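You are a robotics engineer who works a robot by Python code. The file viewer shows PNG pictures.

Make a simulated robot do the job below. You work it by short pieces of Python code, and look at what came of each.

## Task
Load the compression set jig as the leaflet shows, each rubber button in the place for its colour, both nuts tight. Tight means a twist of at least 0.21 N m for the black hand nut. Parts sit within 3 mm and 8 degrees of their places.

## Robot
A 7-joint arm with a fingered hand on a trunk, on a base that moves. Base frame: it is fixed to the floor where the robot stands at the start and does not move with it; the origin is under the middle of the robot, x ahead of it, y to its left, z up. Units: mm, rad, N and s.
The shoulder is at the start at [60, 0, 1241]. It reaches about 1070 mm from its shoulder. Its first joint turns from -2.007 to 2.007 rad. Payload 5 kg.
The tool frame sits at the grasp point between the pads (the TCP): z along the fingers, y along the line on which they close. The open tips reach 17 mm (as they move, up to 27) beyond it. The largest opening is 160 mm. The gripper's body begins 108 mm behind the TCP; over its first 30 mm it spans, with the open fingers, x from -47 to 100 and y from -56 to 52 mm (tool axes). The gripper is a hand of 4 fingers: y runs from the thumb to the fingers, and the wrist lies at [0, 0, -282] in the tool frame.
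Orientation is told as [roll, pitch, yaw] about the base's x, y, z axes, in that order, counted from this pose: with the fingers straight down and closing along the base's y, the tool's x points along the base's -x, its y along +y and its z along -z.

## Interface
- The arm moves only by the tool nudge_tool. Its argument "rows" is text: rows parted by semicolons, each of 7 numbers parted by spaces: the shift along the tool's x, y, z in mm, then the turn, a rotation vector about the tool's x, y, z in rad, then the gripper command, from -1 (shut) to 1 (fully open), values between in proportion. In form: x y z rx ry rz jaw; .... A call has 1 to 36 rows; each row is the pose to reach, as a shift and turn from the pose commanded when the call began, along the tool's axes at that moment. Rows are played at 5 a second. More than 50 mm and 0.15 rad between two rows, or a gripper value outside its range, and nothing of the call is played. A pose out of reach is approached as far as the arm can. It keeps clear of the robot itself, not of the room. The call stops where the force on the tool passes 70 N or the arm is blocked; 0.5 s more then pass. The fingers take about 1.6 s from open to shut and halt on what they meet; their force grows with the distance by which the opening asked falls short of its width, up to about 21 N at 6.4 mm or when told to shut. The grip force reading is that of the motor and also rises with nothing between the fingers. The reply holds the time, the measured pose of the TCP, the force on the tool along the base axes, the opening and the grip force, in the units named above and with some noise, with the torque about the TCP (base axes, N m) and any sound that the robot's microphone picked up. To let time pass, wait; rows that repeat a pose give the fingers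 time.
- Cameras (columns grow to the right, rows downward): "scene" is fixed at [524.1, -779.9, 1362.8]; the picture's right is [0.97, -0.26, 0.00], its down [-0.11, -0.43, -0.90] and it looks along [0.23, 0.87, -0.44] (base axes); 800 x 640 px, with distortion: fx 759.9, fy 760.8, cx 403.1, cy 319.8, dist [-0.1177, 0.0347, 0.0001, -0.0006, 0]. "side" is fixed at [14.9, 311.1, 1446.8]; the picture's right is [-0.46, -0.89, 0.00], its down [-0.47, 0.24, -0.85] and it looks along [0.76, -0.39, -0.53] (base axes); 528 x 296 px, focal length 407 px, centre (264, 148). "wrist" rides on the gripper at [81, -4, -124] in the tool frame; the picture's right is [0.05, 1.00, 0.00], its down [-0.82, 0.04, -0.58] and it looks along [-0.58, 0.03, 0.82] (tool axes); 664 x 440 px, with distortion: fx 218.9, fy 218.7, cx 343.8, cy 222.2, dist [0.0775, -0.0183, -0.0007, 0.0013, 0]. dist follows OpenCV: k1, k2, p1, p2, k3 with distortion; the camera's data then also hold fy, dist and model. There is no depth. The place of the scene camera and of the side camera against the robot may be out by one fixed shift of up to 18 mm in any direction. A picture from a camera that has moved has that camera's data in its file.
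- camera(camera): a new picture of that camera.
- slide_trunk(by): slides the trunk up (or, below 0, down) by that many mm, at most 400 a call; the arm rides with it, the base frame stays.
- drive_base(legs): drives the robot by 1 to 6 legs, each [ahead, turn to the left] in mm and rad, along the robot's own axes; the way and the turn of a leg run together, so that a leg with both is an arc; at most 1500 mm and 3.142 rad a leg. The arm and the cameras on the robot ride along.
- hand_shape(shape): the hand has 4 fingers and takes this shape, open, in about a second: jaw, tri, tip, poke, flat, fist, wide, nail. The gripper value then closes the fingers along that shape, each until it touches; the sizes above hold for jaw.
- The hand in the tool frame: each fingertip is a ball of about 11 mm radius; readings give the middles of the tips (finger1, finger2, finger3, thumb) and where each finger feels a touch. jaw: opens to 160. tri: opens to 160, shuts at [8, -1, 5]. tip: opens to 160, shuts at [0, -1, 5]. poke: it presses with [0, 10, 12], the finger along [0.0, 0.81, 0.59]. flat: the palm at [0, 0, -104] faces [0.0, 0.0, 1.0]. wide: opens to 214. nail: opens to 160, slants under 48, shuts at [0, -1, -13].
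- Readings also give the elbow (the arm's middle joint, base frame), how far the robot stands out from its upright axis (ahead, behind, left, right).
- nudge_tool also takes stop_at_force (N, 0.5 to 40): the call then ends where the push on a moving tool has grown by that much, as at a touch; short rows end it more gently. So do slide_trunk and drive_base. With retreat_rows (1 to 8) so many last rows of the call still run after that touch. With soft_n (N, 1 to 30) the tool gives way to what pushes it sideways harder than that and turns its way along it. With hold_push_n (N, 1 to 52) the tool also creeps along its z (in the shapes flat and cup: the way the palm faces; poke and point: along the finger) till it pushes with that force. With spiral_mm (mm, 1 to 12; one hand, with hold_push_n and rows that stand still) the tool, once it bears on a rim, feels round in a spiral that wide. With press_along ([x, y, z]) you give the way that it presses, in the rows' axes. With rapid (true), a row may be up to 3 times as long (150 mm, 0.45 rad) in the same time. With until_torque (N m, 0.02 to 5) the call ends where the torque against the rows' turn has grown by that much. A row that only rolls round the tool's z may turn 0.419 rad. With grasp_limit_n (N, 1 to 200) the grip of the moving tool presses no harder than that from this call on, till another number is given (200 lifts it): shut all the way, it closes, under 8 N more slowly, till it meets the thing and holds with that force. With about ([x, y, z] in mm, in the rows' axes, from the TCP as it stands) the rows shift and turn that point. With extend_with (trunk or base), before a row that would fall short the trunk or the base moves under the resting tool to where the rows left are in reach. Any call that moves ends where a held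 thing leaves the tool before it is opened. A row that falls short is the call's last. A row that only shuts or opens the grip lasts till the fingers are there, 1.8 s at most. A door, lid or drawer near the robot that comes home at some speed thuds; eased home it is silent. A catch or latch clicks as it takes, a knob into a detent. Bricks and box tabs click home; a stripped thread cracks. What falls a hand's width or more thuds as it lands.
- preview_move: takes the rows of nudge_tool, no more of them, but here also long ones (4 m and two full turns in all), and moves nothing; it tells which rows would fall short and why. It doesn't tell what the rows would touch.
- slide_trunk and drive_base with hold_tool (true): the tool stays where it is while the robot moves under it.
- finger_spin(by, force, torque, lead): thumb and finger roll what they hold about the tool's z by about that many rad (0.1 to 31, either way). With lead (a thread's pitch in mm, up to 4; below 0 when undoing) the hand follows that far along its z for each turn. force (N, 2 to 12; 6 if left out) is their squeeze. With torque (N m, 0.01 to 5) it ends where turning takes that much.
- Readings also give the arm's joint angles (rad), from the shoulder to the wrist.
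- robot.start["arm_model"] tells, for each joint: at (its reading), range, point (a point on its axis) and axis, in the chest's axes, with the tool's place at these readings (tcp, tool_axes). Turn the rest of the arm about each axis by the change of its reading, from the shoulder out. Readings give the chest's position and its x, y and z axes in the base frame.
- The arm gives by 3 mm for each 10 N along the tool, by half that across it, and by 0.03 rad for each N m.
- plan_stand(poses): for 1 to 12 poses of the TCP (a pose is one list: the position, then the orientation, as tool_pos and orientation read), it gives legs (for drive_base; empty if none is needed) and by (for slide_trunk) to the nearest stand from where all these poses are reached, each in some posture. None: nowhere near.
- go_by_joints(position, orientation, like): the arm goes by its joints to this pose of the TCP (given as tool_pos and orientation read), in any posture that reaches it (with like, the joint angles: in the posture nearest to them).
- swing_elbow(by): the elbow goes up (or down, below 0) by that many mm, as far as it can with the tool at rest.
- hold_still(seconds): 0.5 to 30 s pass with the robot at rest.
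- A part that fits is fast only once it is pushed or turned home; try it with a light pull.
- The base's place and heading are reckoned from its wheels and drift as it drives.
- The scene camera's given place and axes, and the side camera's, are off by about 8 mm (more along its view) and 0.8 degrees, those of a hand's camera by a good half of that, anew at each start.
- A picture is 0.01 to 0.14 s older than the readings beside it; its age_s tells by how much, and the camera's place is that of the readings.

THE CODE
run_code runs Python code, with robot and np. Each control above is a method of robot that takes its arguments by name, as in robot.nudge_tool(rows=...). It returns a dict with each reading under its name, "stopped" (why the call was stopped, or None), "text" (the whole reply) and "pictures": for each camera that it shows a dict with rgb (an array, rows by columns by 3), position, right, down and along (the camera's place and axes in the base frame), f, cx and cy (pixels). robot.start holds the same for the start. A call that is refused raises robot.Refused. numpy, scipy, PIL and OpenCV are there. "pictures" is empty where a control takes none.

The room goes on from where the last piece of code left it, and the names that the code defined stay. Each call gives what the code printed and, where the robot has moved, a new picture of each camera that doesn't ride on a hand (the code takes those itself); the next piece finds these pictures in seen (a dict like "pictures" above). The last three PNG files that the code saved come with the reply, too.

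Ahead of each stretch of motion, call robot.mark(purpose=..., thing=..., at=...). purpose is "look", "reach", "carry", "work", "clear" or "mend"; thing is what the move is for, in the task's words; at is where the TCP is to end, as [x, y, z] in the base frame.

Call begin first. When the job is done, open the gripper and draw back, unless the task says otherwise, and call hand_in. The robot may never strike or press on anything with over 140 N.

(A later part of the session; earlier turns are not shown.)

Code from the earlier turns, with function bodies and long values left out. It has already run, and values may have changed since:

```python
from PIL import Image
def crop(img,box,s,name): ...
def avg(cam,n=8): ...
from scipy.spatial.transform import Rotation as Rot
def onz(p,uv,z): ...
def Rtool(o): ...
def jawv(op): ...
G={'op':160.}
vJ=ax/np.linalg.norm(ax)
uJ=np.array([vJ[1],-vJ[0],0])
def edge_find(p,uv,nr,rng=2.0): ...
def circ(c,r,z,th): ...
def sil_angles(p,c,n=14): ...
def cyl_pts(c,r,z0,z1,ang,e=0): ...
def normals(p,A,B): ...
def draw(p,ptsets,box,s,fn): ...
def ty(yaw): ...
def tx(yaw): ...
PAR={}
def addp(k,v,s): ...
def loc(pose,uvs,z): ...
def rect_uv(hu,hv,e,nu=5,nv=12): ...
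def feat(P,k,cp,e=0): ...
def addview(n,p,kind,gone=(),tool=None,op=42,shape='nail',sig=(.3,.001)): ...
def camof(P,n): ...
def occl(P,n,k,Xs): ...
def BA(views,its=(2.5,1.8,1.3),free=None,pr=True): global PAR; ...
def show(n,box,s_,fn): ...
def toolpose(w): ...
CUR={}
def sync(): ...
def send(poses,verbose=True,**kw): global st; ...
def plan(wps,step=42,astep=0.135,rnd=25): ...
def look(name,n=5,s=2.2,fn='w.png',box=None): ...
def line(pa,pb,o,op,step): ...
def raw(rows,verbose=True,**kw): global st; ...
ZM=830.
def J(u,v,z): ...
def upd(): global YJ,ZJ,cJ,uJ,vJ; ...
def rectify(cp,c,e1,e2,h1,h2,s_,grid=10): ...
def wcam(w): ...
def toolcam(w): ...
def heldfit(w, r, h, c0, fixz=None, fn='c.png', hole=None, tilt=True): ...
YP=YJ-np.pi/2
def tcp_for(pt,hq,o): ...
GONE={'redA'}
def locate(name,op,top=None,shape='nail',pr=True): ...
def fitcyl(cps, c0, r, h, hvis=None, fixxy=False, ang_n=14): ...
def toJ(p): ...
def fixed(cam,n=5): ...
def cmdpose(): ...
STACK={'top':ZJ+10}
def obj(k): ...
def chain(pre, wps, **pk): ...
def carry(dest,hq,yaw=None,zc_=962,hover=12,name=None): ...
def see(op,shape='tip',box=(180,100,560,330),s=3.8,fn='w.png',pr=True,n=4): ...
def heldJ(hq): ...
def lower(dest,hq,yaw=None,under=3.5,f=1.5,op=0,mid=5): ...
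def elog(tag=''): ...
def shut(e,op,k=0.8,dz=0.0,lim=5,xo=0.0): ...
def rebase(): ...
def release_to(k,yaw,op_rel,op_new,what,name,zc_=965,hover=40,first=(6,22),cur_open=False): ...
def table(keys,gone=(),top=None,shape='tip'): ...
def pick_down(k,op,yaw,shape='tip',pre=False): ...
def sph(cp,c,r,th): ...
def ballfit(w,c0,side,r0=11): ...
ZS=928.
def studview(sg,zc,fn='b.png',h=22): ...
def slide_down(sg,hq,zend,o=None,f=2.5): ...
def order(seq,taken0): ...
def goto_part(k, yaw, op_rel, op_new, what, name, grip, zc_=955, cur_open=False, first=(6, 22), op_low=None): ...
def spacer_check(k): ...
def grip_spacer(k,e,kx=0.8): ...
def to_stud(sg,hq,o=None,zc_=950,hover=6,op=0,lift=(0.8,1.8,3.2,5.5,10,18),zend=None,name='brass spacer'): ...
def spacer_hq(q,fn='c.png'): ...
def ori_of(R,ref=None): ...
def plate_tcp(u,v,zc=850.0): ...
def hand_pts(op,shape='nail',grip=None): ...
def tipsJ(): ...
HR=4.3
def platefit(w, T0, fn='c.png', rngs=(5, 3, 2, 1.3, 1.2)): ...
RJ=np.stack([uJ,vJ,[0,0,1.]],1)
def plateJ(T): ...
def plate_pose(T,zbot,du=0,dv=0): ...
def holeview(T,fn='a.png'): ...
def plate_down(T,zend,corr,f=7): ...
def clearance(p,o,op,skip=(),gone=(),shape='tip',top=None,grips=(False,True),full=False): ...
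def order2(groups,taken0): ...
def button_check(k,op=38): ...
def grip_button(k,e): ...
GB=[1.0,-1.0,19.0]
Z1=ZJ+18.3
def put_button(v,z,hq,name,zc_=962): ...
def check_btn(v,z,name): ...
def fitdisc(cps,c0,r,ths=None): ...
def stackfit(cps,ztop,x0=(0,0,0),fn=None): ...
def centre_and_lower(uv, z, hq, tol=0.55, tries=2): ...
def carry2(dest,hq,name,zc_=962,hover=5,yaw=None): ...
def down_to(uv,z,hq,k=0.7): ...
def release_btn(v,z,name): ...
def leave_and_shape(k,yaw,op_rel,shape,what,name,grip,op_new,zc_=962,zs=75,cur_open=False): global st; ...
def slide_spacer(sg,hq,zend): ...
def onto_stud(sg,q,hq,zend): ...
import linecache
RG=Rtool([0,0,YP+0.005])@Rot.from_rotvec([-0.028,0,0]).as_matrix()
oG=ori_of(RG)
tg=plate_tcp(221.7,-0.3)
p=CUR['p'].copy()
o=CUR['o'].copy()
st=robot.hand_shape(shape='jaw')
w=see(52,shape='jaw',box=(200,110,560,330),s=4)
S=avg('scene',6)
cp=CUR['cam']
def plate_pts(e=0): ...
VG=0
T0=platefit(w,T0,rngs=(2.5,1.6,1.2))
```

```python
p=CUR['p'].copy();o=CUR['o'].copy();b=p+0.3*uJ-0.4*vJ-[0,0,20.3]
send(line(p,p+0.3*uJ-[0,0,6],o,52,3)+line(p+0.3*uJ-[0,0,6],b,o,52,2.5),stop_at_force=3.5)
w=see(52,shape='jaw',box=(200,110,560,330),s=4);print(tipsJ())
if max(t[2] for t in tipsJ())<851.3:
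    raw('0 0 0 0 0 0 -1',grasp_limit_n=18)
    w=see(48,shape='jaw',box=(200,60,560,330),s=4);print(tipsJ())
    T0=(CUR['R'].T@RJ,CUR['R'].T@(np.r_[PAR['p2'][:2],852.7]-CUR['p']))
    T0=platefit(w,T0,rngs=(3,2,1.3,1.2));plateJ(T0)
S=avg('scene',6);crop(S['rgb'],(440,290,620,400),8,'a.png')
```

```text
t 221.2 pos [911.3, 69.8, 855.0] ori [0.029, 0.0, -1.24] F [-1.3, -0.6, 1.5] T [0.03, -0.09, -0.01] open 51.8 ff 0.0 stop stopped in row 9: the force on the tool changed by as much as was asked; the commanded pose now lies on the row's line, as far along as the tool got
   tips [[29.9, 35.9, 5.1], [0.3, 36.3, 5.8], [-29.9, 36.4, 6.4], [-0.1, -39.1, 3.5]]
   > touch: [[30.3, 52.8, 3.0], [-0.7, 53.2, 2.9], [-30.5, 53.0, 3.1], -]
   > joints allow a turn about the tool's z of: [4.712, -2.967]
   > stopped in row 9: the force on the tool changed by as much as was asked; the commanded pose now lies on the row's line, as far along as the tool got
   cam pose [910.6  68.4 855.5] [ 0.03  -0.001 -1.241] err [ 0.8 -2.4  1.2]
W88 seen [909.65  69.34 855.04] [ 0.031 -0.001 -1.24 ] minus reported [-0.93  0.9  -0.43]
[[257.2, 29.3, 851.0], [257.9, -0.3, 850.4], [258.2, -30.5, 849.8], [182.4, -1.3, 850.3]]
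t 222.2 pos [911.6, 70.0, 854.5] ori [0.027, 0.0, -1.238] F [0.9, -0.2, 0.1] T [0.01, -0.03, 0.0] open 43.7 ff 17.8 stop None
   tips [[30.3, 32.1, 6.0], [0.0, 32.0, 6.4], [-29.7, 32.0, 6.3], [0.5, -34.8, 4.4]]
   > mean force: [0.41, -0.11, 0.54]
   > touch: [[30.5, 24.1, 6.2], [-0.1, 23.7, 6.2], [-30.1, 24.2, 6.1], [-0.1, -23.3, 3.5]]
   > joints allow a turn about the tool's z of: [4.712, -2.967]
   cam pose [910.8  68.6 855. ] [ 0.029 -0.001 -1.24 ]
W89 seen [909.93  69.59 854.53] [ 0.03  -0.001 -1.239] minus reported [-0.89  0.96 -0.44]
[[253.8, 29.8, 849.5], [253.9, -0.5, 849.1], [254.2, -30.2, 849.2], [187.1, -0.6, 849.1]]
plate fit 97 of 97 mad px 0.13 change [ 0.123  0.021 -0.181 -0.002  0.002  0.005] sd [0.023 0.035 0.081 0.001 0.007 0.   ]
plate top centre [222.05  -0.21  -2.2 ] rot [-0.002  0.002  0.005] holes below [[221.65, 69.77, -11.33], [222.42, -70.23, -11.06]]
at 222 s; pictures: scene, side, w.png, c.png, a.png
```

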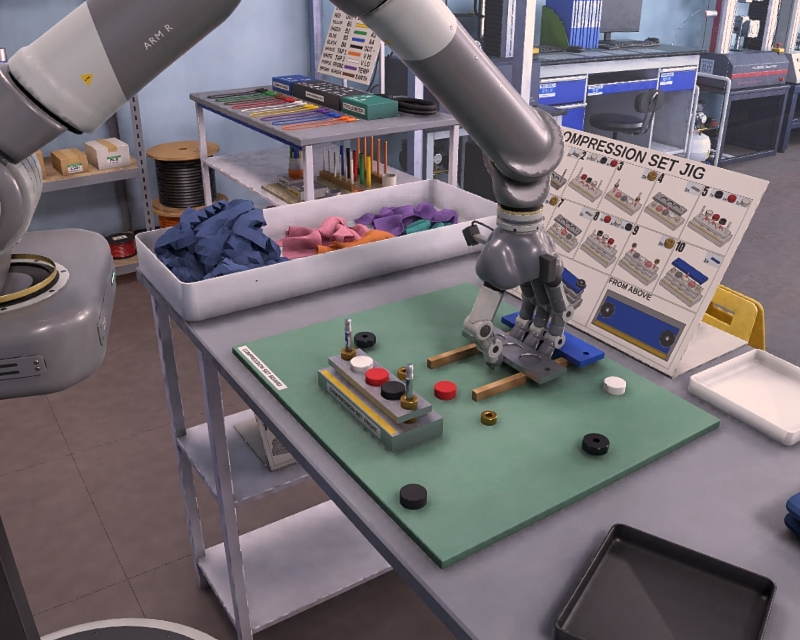

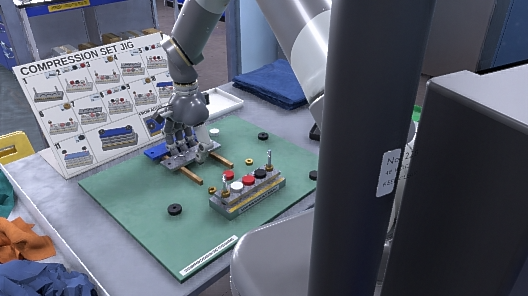

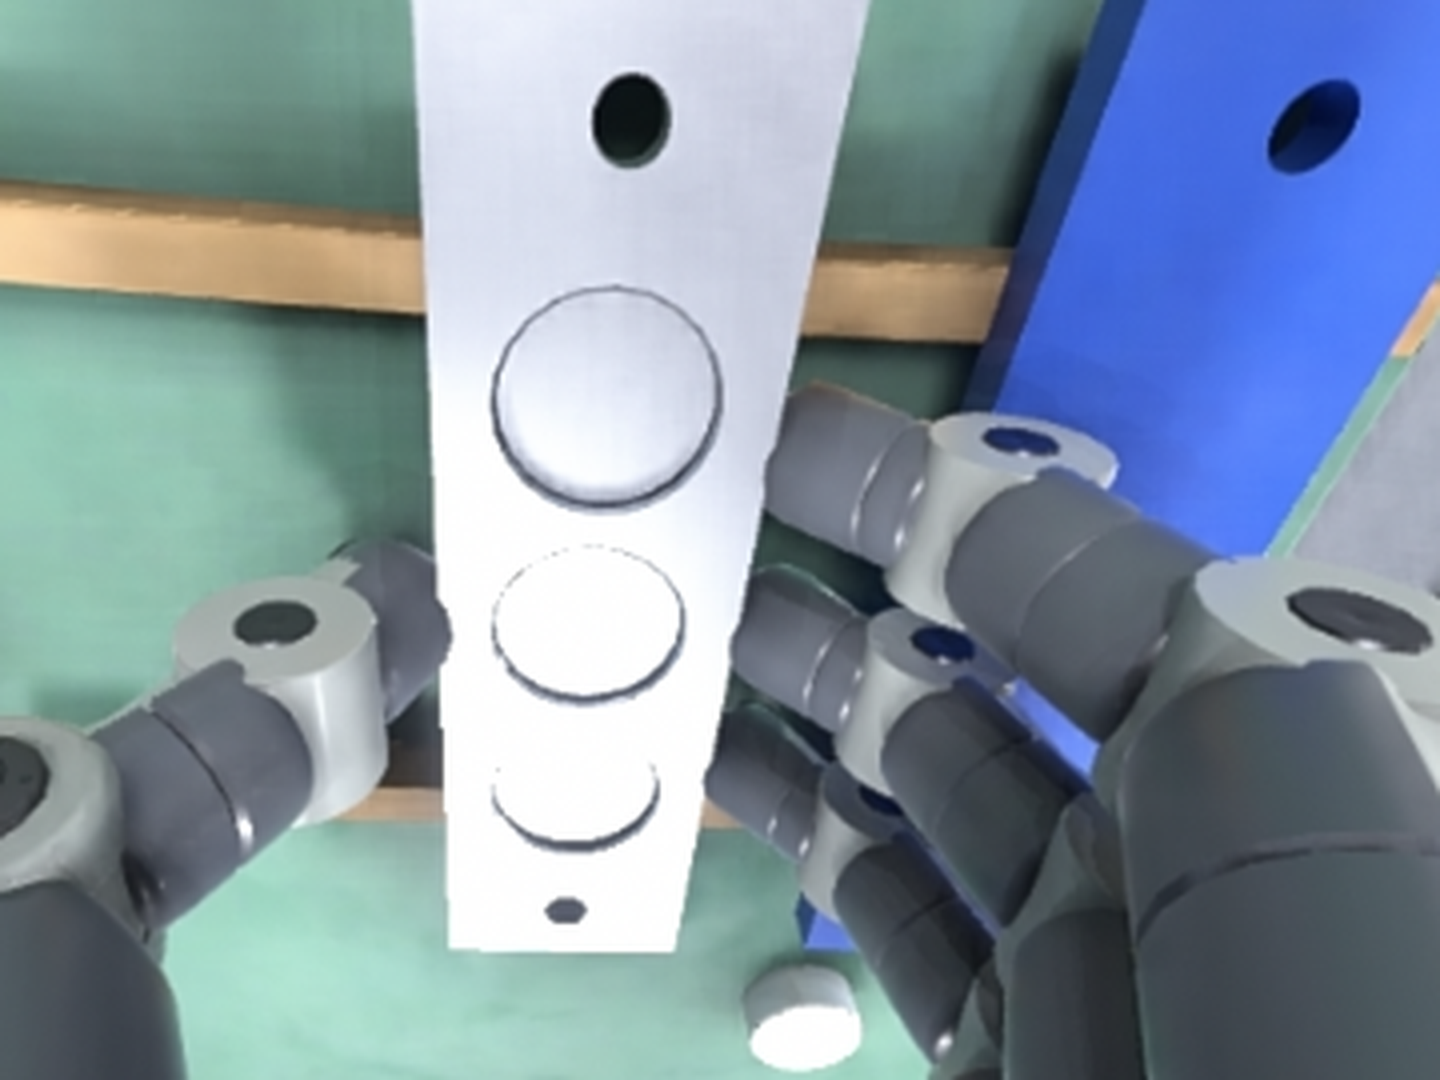

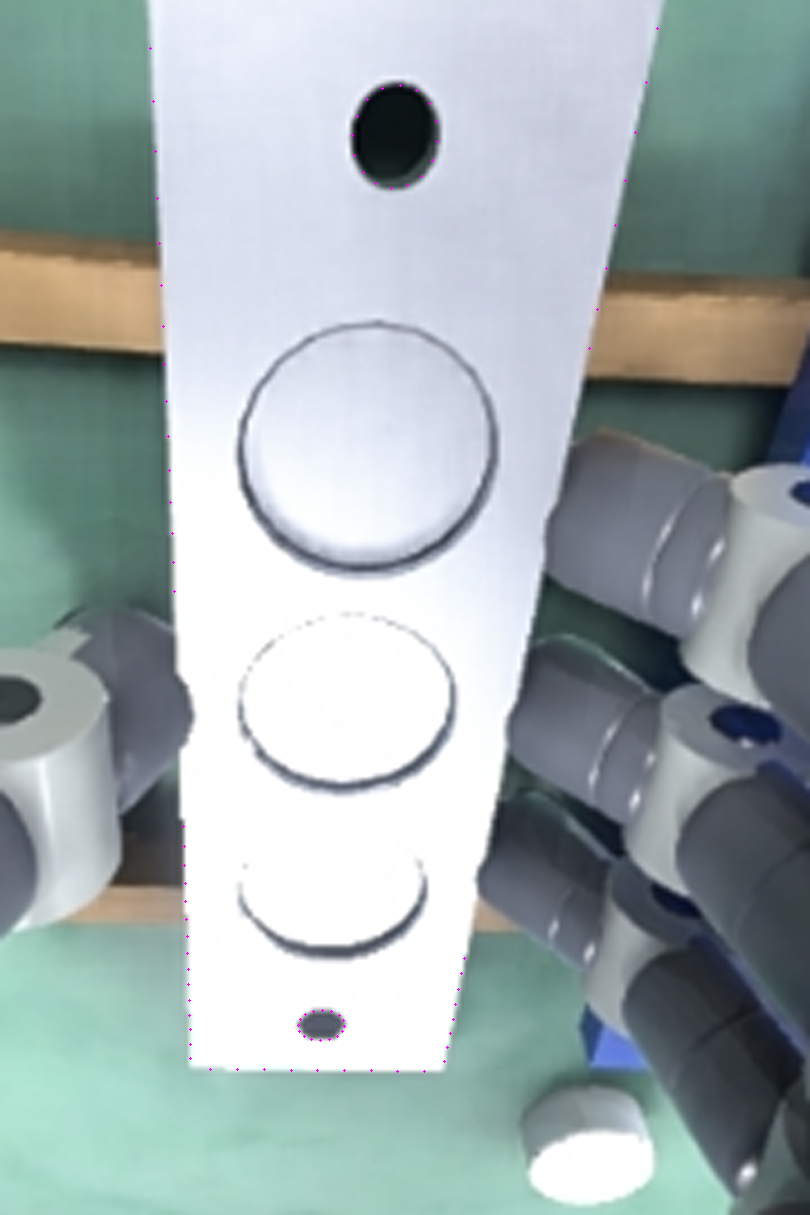

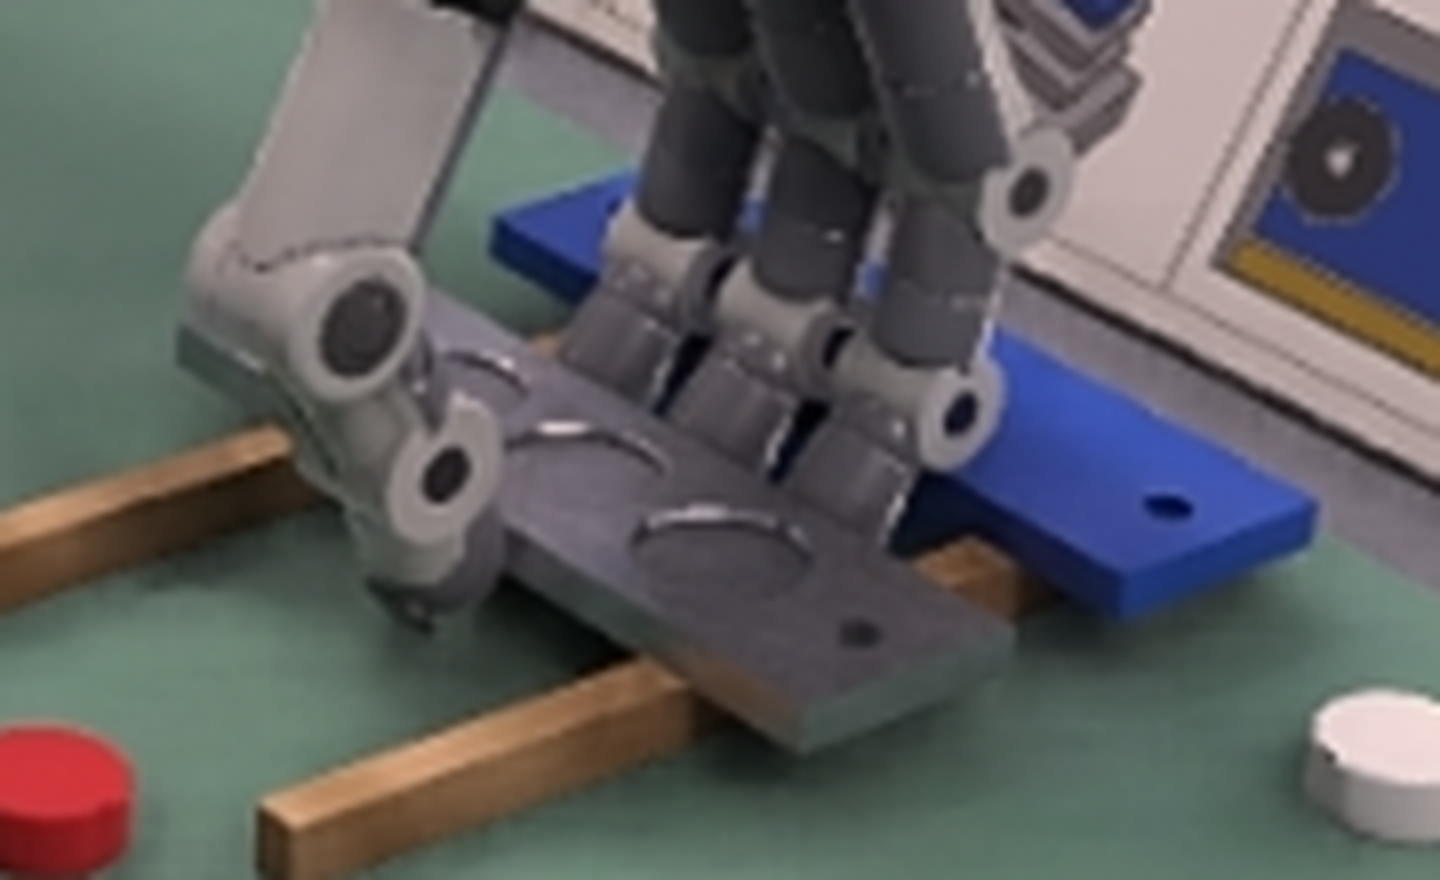

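```python
GONE.add('p2');Z2=ZJ+36.8
robot.mark(purpose='carry',thing='grey plate',at=plate_pose(T0,Z1+9.5)[0].round(1).tolist())
rebase();p=CUR['p'].copy();o=CUR['o'].copy()
send([(p+[0,0,z]-uJ*min(z*0.15,1.5),o,0) for z in(2,5,10,18,28)],verbose=False)
w=see(48,shape='jaw',fn=None);T1=platefit(w,T0,fn=None);plateJ(T1);print(st['opening'],st['ft_force'])
if st['opening']>41 and np.linalg.norm(T1[1]-T0[1])<2.5:
    BIAS=np.array([-0.7,-0.4,-1.8])
    t,o=plate_pose(T1,ZS+6);rebase();p=CUR['p'].copy()
    rows=plan([(np.r_[(p+0.3*(t-p))[:2],t[2]+14],o,0),(t+[0,0,14],o,0),(t+[0,0,5],o,0)],rnd=30,step=32)+[(t+[0,0,z],o,0) for z in(3,1.5,.5,0)]
    send(rows)
    w=see(48,shape='jaw',box=(200,60,500,330),s=4);T2=platefit(w,T1,rngs=(1.5,1.2,1.0),fn=None);plateJ(T1);plateJ(T2);elog();holeview(T2)
```

```text
W90 seen [907.82  70.05 883.45] [ 0.029 -0.001 -1.239] minus reported [-0.34 -0.58 -0.08]
plate fit 97 of 97 mad px 0.15 change [ 0.032 -0.11   0.312 -0.006  0.004 -0.001] sd [0.026 0.033 0.076 0.001 0.006 0.   ]
plate top centre [220.09   0.92  26.4 ] rot [-0.008  0.007  0.004] holes below [[219.74, 70.84, 16.84], [220.32, -69.15, 17.97]]
43.6 [-0.5, -0.6, -5.0]
t 226.8 pos [701.5, -0.3, 946.2] ori [0.034, 0.004, -1.242] F [0.4, 0.4, -4.8] T [-0.01, -0.01, 0.0] open 43.6 ff 18.2 stop None
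   tips [[30.3, 32.1, 6.0], [0.0, 32.0, 6.4], [-29.7, 32.0, 6.3], [0.5, -34.8, 4.4]]
   > touch: [[29.8, 24.3, 6.3], [-0.5, 24.2, 5.4], [-30.9, 24.7, 5.5], [-0.5, -23.6, 3.8]]
   > joints allow a turn about the tool's z of: [5.585, -3.142]
   cam pose [700.    0.4 944.8] [ 0.033  0.006 -1.242] err [ 0.5  1.2 -0.2]
W91 seen [699.82  -0.39 945.44] [ 0.034  0.004 -1.24 ] minus reported [-0.13 -0.84  0.69]
plate fit 82 of 97 mad px 0.24 change [ 0.069  0.015  0.232 -0.004 -0.    -0.001] sd [0.068 0.039 0.127 0.002 0.007 0.001]
plate top centre [ 0.5   0.24 88.4 ] rot [-0.003  0.002  0.003] holes below [[0.26, 70.21, 79.21], [0.71, -69.79, 79.6]]
plate top centre [ 0.52  0.31 88.17] rot [-0.007  0.002  0.002] holes below [[0.33, 70.24, 78.69], [0.68, -69.75, 79.65]]
 cmd [700.1  -0.4 946.8] seen-cmd [-0.26 -0.01 -1.4 ] [-0.003  0.001  0.003] tool_pos-cmd [ 1.4  0.1 -0.6]
at 227 s; pictures: scene, side, w.png, a.png
```

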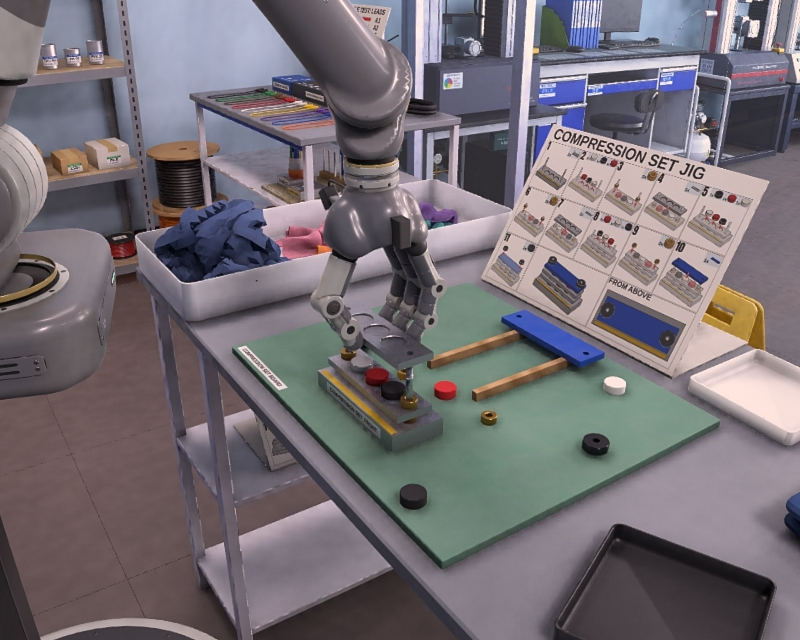

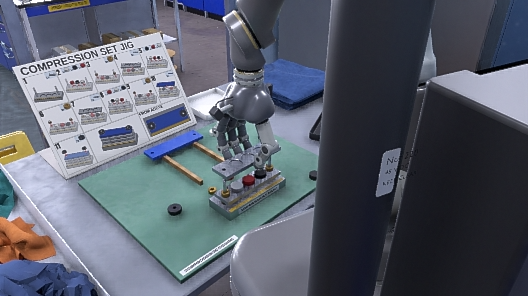

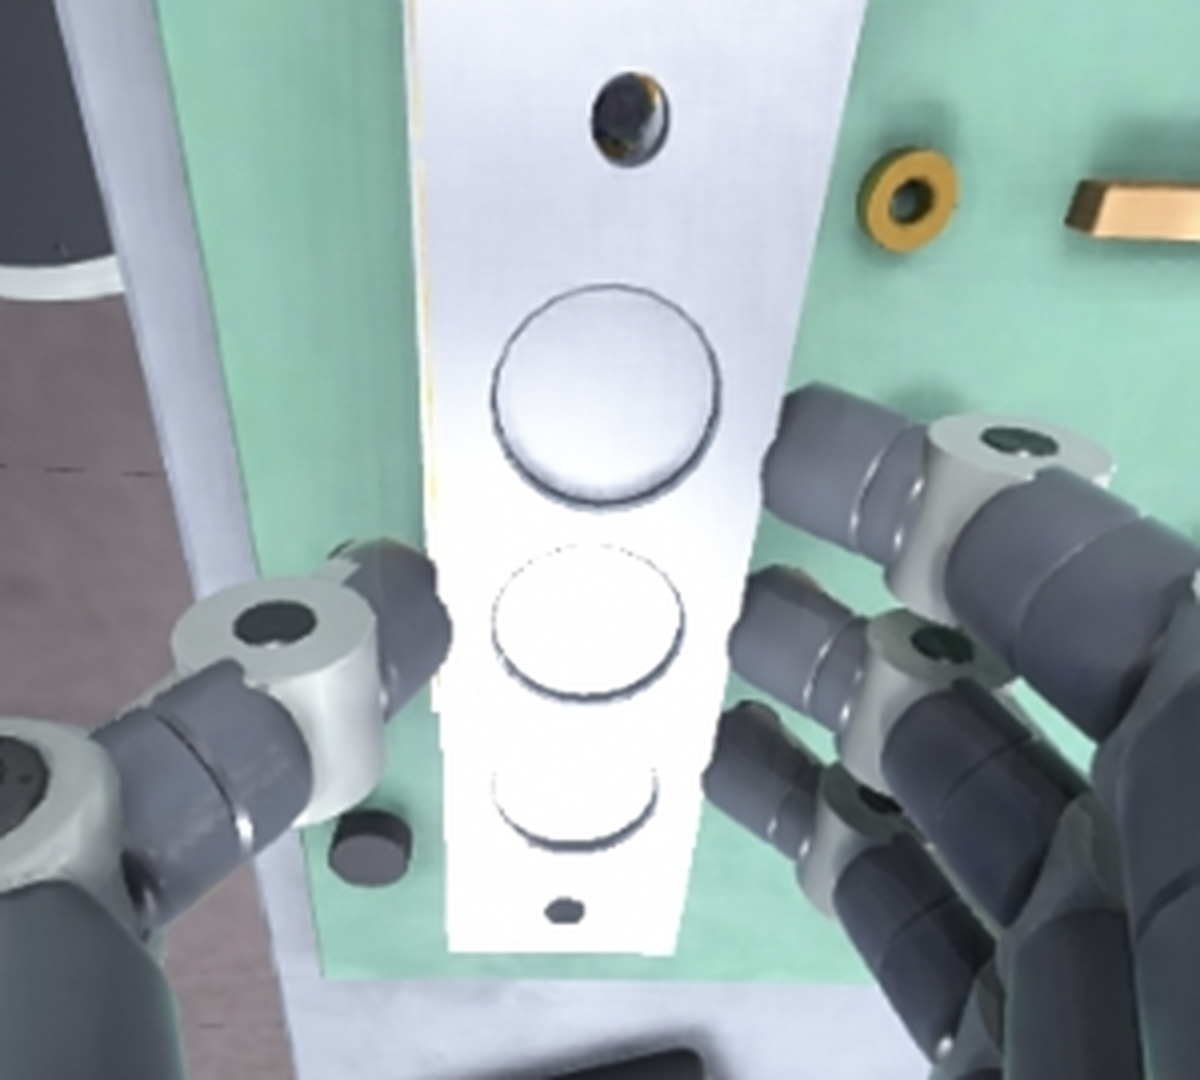

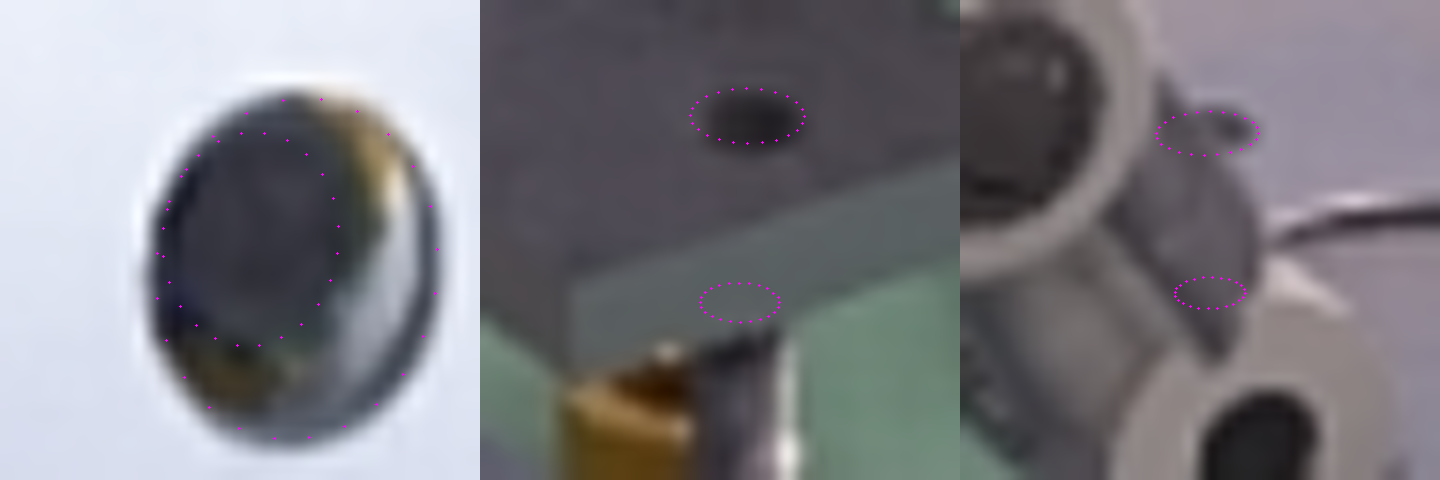

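```python
plate_down(T2,Z1+9.6,-0.3*uJ-0.15*vJ)
w=see(48,shape='jaw',box=(200,60,500,330),s=4);plateJ(T2);elog();print(st['stopped'])
```

```text
t 231.5 pos [698.8, -0.5, 895.2] ori [0.034, 0.008, -1.241] F [0.7, 0.0, -4.1] T [0.03, 0.02, 0.0] open 43.4 ff 17.8 stop stopped in row 20: the force on the tool changed by as much as was asked; the commanded pose now lies on the row's line, as far along as the tool got
   tips [[30.1, 32.7, 6.7], [0.0, 32.0, 6.4], [-29.7, 32.0, 6.3], [0.6, -33.6, 3.5]]
   > touch: [[30.3, 25.1, 6.1], [-0.3, 23.8, 6.1], [-29.6, 23.7, 5.2], [0.3, -23.8, 3.9]]
   > joints allow a turn about the tool's z of: [5.236, -3.316]
   > stopped in row 20: the force on the tool changed by as much as was asked; the commanded pose now lies on the row's line, as far along as the tool got
   cam pose [699.   -0.7 894.4] [ 0.035  0.005 -1.241] err [-0.6 -0.   3.3]
W92 seen [698.52  -0.54 894.86] [ 0.035  0.005 -1.241] minus reported [-0.51  0.12  0.43]
plate top centre [-0.75  0.58 37.59] rot [-0.006  0.001  0.001] holes below [[-0.84, 70.53, 28.18], [-0.69, -69.47, 29.0]]
 cmd [699.8  -0.5 895.7] seen-cmd [-1.31 -0.   -0.88] [-0.002  0.001  0.002] tool_pos-cmd [-1.   0.  -0.5]
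stopped in row 20: the force on the tool changed by as much as was asked; the commanded pose now lies on the row's line, as far along as the tool got
at 231 s; pictures: scene, side, w.png
```

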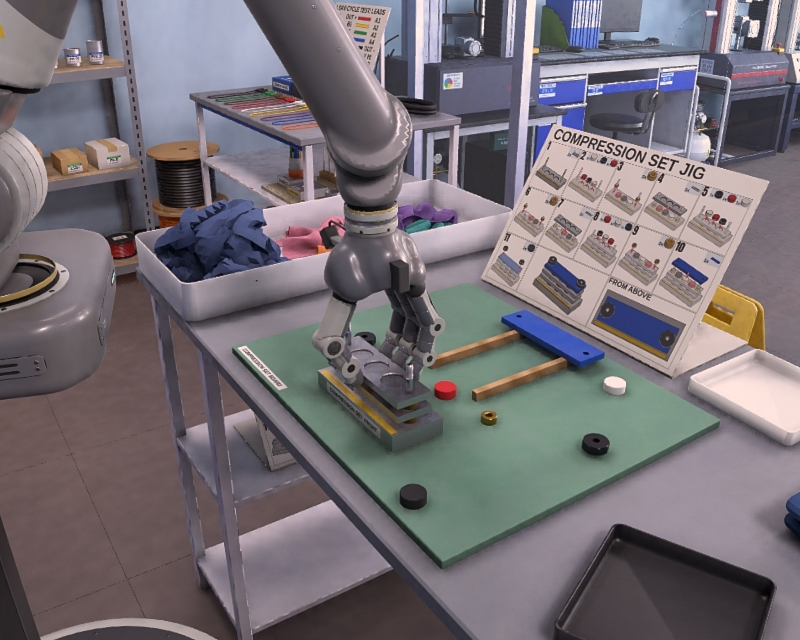

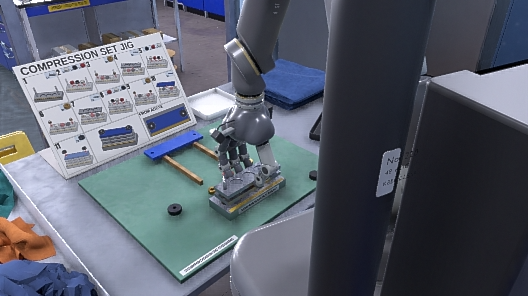

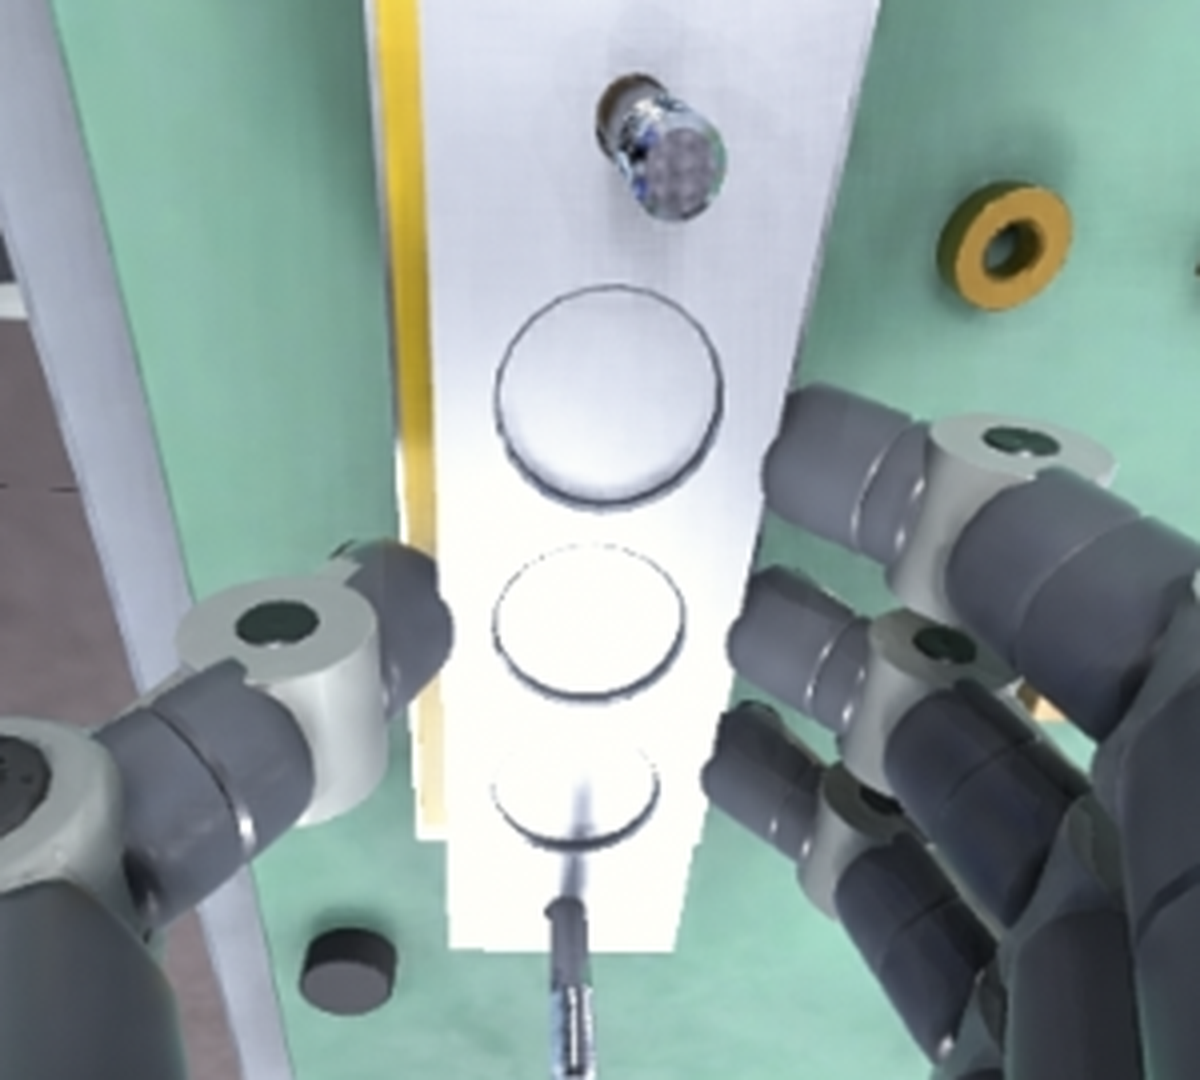

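```python
STACK['top']=Z2
print(GONE)
table(['whiteB','redB','blackC'],gone=GONE,top=Z2+10)
table(['sp4','sp5'],gone=GONE|{'whiteB','redB','blackC'},top=Z2+10,shape='nail')
table(['nutA','nutB'],gone=GONE|{'whiteB','redB','blackC','sp4','sp5','p3'},top=Z2+20)
```

```text
{'whiteC', 'sp3', 'whiteA', 'blackA', 'p2', 'sp6', 'sp2', 'p1', 'redA', 'sp1', 'redC', 'blackB'}
 whiteB   31  15   7   8  18   8   7   7   4   3   2   2   3   0 -11 -12  -8  -8 -13 -15 -15 -12 -15 -15 -13  -8  -2  -6 -17 -17 -17  -7 -17 -17 -16  -4  -1  -7
   redB  -34 -33 -34 -34 -34 -33 -22 -13  -3   5   6   8   4   0  -3  -5  -3  -8  -5  -8 -10 -11 -10  -8  -8  -1   5  -7  -8   0   8  12   8  -5 -18 -25 -34 -33
 blackC   70  63  53  44  36  28  21  16  15  18  20  21  19  20  23  29  28  26  28  33  40  40  25   9  -4 -14 -27 -25 -11 -24 -29 -19  -6   8  23  37  49  59
         4.4 4.2 4.1 3.9 3.8 3.6 3.5 3.3 3.2 3.0 2.9 2.7 2.6 2.4 2.3 2.1 2.0 1.8 1.7 1.5 1.4 1.2 1.1 0.9 0.8 0.6 0.5 0.3 0.2 0.0 0.1 0.3 0.4 0.6 0.7 0.9 1.0 1.2
    sp4  -31 -33 -33 -32 -34 -31 -35 -33 -31 -23 -12  -7  -7 -11  -7  -8 -10 -15 -21 -27 -35 -35 -35 -33 -29 -24 -17  -9  -3 -15 -15  -1  -4 -15 -15  -4  -9 -18
    sp5  -28 -19  -6   4   3  -1  -5  -6  -7  -6   0   0 -12 -10   3 -12 -12   2  -2  -6  -8  -1 -12  -6   4 -11 -13  -7  -1  -2  -2   2   6  -2 -19 -23 -30 -34
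         4.4 4.2 4.1 3.9 3.8 3.6 3.5 3.3 3.2 3.0 2.9 2.7 2.6 2.4 2.3 2.1 2.0 1.8 1.7 1.5 1.4 1.2 1.1 0.9 0.8 0.6 0.5 0.3 0.2 0.0 0.1 0.3 0.4 0.6 0.7 0.9 1.0 1.2
   nutA   26  10  -4 -15 -28 -29 -13 -24 -32 -19  -9  -6  -1   6   4  -6   0   8  16  29  44  55  47  38  29  20  13   8   9  14  22  31  37  44  37  30  25  24
   nutB   69  53  37  22  10   3   1  -3  -6   1   0  -3  -6   3  19  34  49  64  66  63  63  66  63  63  65  57  46  37  31  27  26  28  28  26  28  31  37  49
         4.4 4.2 4.1 3.9 3.8 3.6 3.5 3.3 3.2 3.0 2.9 2.7 2.6 2.4 2.3 2.1 2.0 1.8 1.7 1.5 1.4 1.2 1.1 0.9 0.8 0.6 0.5 0.3 0.2 0.0 0.1 0.3 0.4 0.6 0.7 0.9 1.0 1.2
at 231 s; pictures: none, as the robot has not moved
```

```python
def cl5(p,o,op,**k):
    D=clearance(p,o,op,full=True,**k);return sorted([(round(float(v),1),n) for n,v in D.items()])[:4]
for y in(-3.2,-3.35,-3.5,-3.65,-3.8):
    t=obj('whiteB')-Rtool([0,0,y])@np.array(GB)
    print(y,cl5(t,y,38,skip=('whiteB',),gone=GONE,top=Z2),'open',cl5(t+[0,0,56],y,160,gone=GONE,top=Z2,grips=(False,)))
    print('    mid',cl5(J(0,0,Z2+19.2),y,38,gone=GONE,top=Z2-10))
for y in(-2.6,-2.7,-2.8,-2.9,-3.0):
    t=obj('redB')-Rtool([0,0,y])@np.array(GB);print(y,cl5(t,y,38,skip=('redB',),gone=GONE,top=Z2+10))
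```

```text
-3.2 [(5.5, 'p3'), (31.0, 'nutB'), (32.3, 'rail-1'), (66.5, 'leaf')] open [(37.0, 'p3'), (46.3, 'rail-1'), (71.7, 'nutB'), (84.3, 'whiteB')]
    mid [(12.2, 'stack'), (12.7, 'stud-1'), (15.0, 'stud1'), (39.0, 'jig')]
-3.35 [(7.7, 'p3'), (15.7, 'nutB'), (34.6, 'rail-1'), (70.8, 'leaf')] open [(38.4, 'p3'), (46.3, 'rail-1'), (65.1, 'nutB'), (74.7, 'leaf')]
    mid [(12.2, 'stack'), (16.8, 'stud-1'), (21.4, 'stud1'), (39.0, 'jig')]
-3.5 [(7.8, 'nutB'), (10.7, 'p3'), (37.7, 'rail-1'), (70.3, 'leaf')] open [(42.2, 'p3'), (47.7, 'rail-1'), (62.6, 'nutB'), (64.9, 'leaf')]
    mid [(12.2, 'stack'), (24.3, 'stud-1'), (28.4, 'stud1'), (39.0, 'jig')]
-3.65 [(8.6, 'nutB'), (14.4, 'p3'), (41.6, 'rail-1'), (67.3, 'leaf')] open [(47.3, 'p3'), (52.0, 'rail-1'), (56.2, 'leaf'), (59.5, 'nutB')]
    mid [(12.2, 'stack'), (33.2, 'stud-1'), (35.6, 'stud1'), (39.0, 'jig')]
-3.8 [(18.1, 'nutB'), (18.8, 'p3'), (46.1, 'rail-1'), (62.3, 'leaf')] open [(46.3, 'leaf'), (52.5, 'p3'), (58.0, 'nutB'), (58.6, 'rail-1')]
    mid [(12.2, 'stack'), (39.0, 'jig'), (42.4, 'stud1'), (42.6, 'stud-1')]
-2.6 [(5.1, 'rail-1'), (10.4, 'sp5'), (16.8, 'sp4'), (31.1, 'rail1')]
-2.7 [(8.1, 'rail-1'), (15.7, 'sp5'), (17.2, 'sp4'), (28.1, 'rail1')]
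-2.8 [(11.1, 'rail-1'), (11.4, 'sp5'), (18.3, 'sp4'), (25.4, 'rail1')]
-2.9 [(7.3, 'sp5'), (14.1, 'rail-1'), (18.2, 'jig'), (19.9, 'sp4')]
-3.0 [(5.8, 'sp5'), (9.5, 'jig'), (13.5, 'stack'), (17.0, 'rail-1')]
at 231 s; pictures: none, as the robot has not moved
```

```python
BIAS=np.array([-0.7,-0.4,-1.4])
leave_and_shape('whiteB',-3.4,60,'tip','grey plate','white rubber button',GB,38,zc_=965)
e=button_check('whiteB');elog()
sc=fixed('scene',8);sd=fixed('side',8);x2=stackfit([sc,sd],Z2)
Image.fromarray(rectify(sc,J(0,-83,ZJ+20),uJ,np.array([0,0,-1.]),60,35,10,grid=5)).save('b.png')
```

```text
t 241.6 pos [1015.3, -33.1, 850.5] ori [-0.001, 0.001, 2.886] F [0.9, -0.8, 1.9] T [0.02, -0.04, -0.01] open 37.9 ff 0.0 stop None
   tips [[30.0, 125.1, -14.9], [-0.5, 28.8, 6.3], [-29.8, 122.4, -12.2], [0.6, -32.0, 3.9]]
   > touch: [-, [-2.1, 28.3, 18.8], -, [-2.4, -35.9, 18.6]]
   > joints allow a turn about the tool's z of: [2.269, -4.712]
   cam pose [1012.5  -32.3  849. ] [ 0.001  0.001 -3.398] err [-1.7  1.4 -0. ]
W93 seen [1013.14  -32.73  849.47] [ 0.    -0.001 -3.397] minus reported [ 0.59 -0.45  0.49]
part in tool frame [ 2.29 -0.32 19.47]
 cmd [1014.5  -33.7  850.5] seen-cmd [-1.41  0.97 -1.05] [-0.     0.     0.003] tool_pos-cmd [ 0.8  0.6 -0. ]
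plate on the studs: du,dv,yaw,dz [-0.508  0.272 -0.     0.516]
at 242 s; pictures: scene, side, a.png, b.png
```

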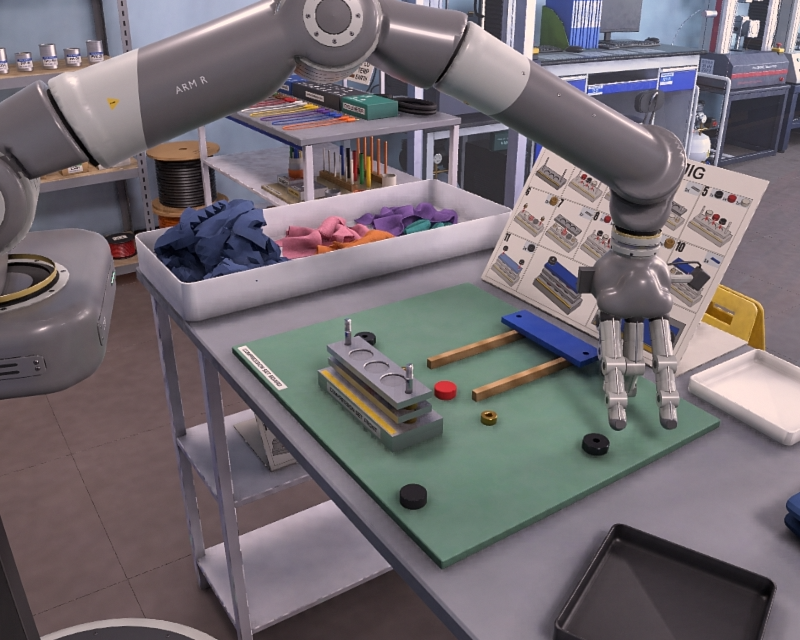

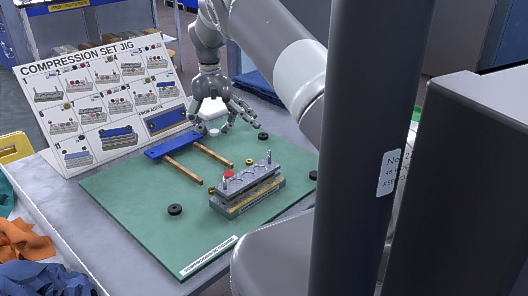

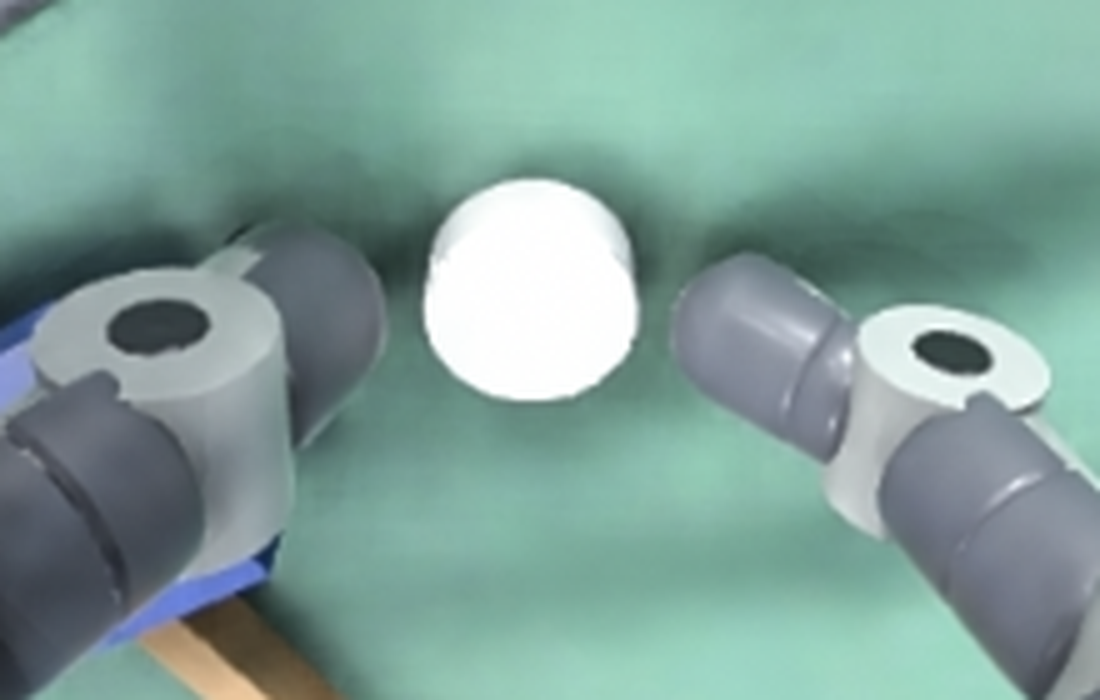

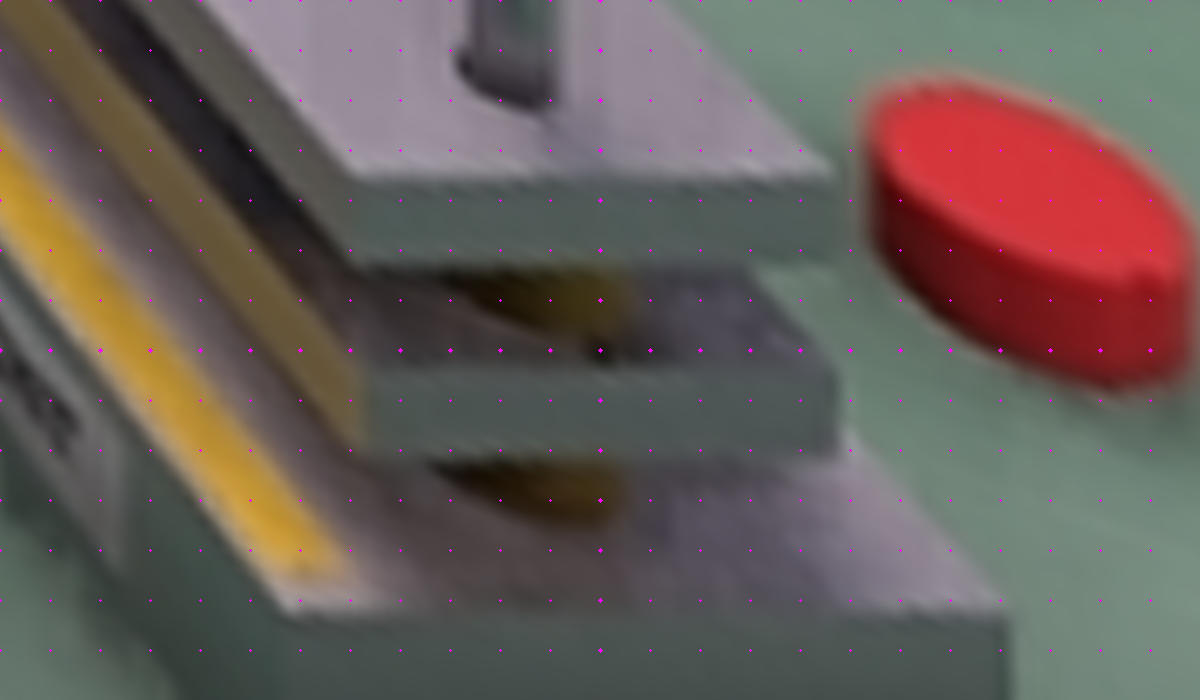

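```python
Z2=ZJ+37.3;STACK['top']=Z2
raw('0.5 0.2 0 0 0 0 -1',grasp_limit_n=5);GONE.add('whiteB')
w=see(25,box=(240,150,460,290),s=5,fn='a.png');q=heldfit(w,14.1,12.2,[1.5,-0.8,CUR['p'][2]-ZM-12.2],fn=None,tilt=False,fixz=0.05);print(q);hq=q[0][:3]+[0,0,12.2]
if st['opening']>22:
    carry2(J(-0.5,0.27,Z2),hq,'white rubber button',zc_=968,yaw=-3.4)
    w=see(25,fn='w.png');print('hover',heldJ(hq).round(2),'in hand',heldfit(w,14.1,12.2,[hq[0],hq[1],hq[2]-12.2],fn=None,tilt=False,fixz=0.05)[0][:3]);elog()
```

```text
t 242.3 pos [1015.8, -33.0, 850.6] ori [-0.007, 0.003, 2.887] F [0.7, 2.3, 4.9] T [0.13, -0.04, 0.02] open 24.7 ff 1.0 stop None
   tips [[30.0, 125.1, -14.9], [0.0, 21.6, 6.5], [-29.6, 121.8, -11.8], [-0.2, -28.5, 4.7]]
   > touch: [-, [-0.5, 12.8, 7.1], -, [-0.2, -29.4, 17.9]]
   > joints allow a turn about the tool's z of: [2.269, -4.712]
   cam pose [1013.6  -30.3  849.5] [-0.006  0.001 -3.398]
W94 seen [1013.11  -31.83  849.99] [-0.004  0.    -3.397] minus reported [-0.51 -1.49  0.47]
(array([ 2.314, -1.699,  7.756, -0.   , -0.   ]), np.float64(0.17427653077672384), np.int64(38))
t 246.3 pos [696.1, 1.0, 918.6] ori [-0.003, 0.002, 2.889] F [-0.7, -0.2, 0.7] T [0.02, 0.03, -0.01] open 23.0 ff 5.6 stop None
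   tips [[30.3, 100.2, 1.7], [-0.5, 20.8, 6.2], [-29.6, 99.9, 2.1], [-0.1, -25.5, 5.3]]
   > touch: [-, [-0.3, 12.6, 7.7], -, [1.1, -16.1, 7.1]]
   > joints allow a turn about the tool's z of: [3.142, -5.411]
   cam pose [695.2   1.6 918.9] [-0.     0.    -3.396] err [-0.5  1.4  1.6]
W95 seen [693.85   0.55 918.3 ] [ 0.001 -0.    -3.396] minus reported [-1.34 -1.08 -0.62]
hover [-2.19  1.19 43.26] in hand [ 2.419 -1.121  7.719]
 cmd [696.6   1.  918.9] seen-cmd [-2.72 -0.46 -0.64] [-0.001  0.001  0.004] tool_pos-cmd [-0.5 -0.  -0.3]
at 246 s; pictures: scene, side, a.png, w.png
```

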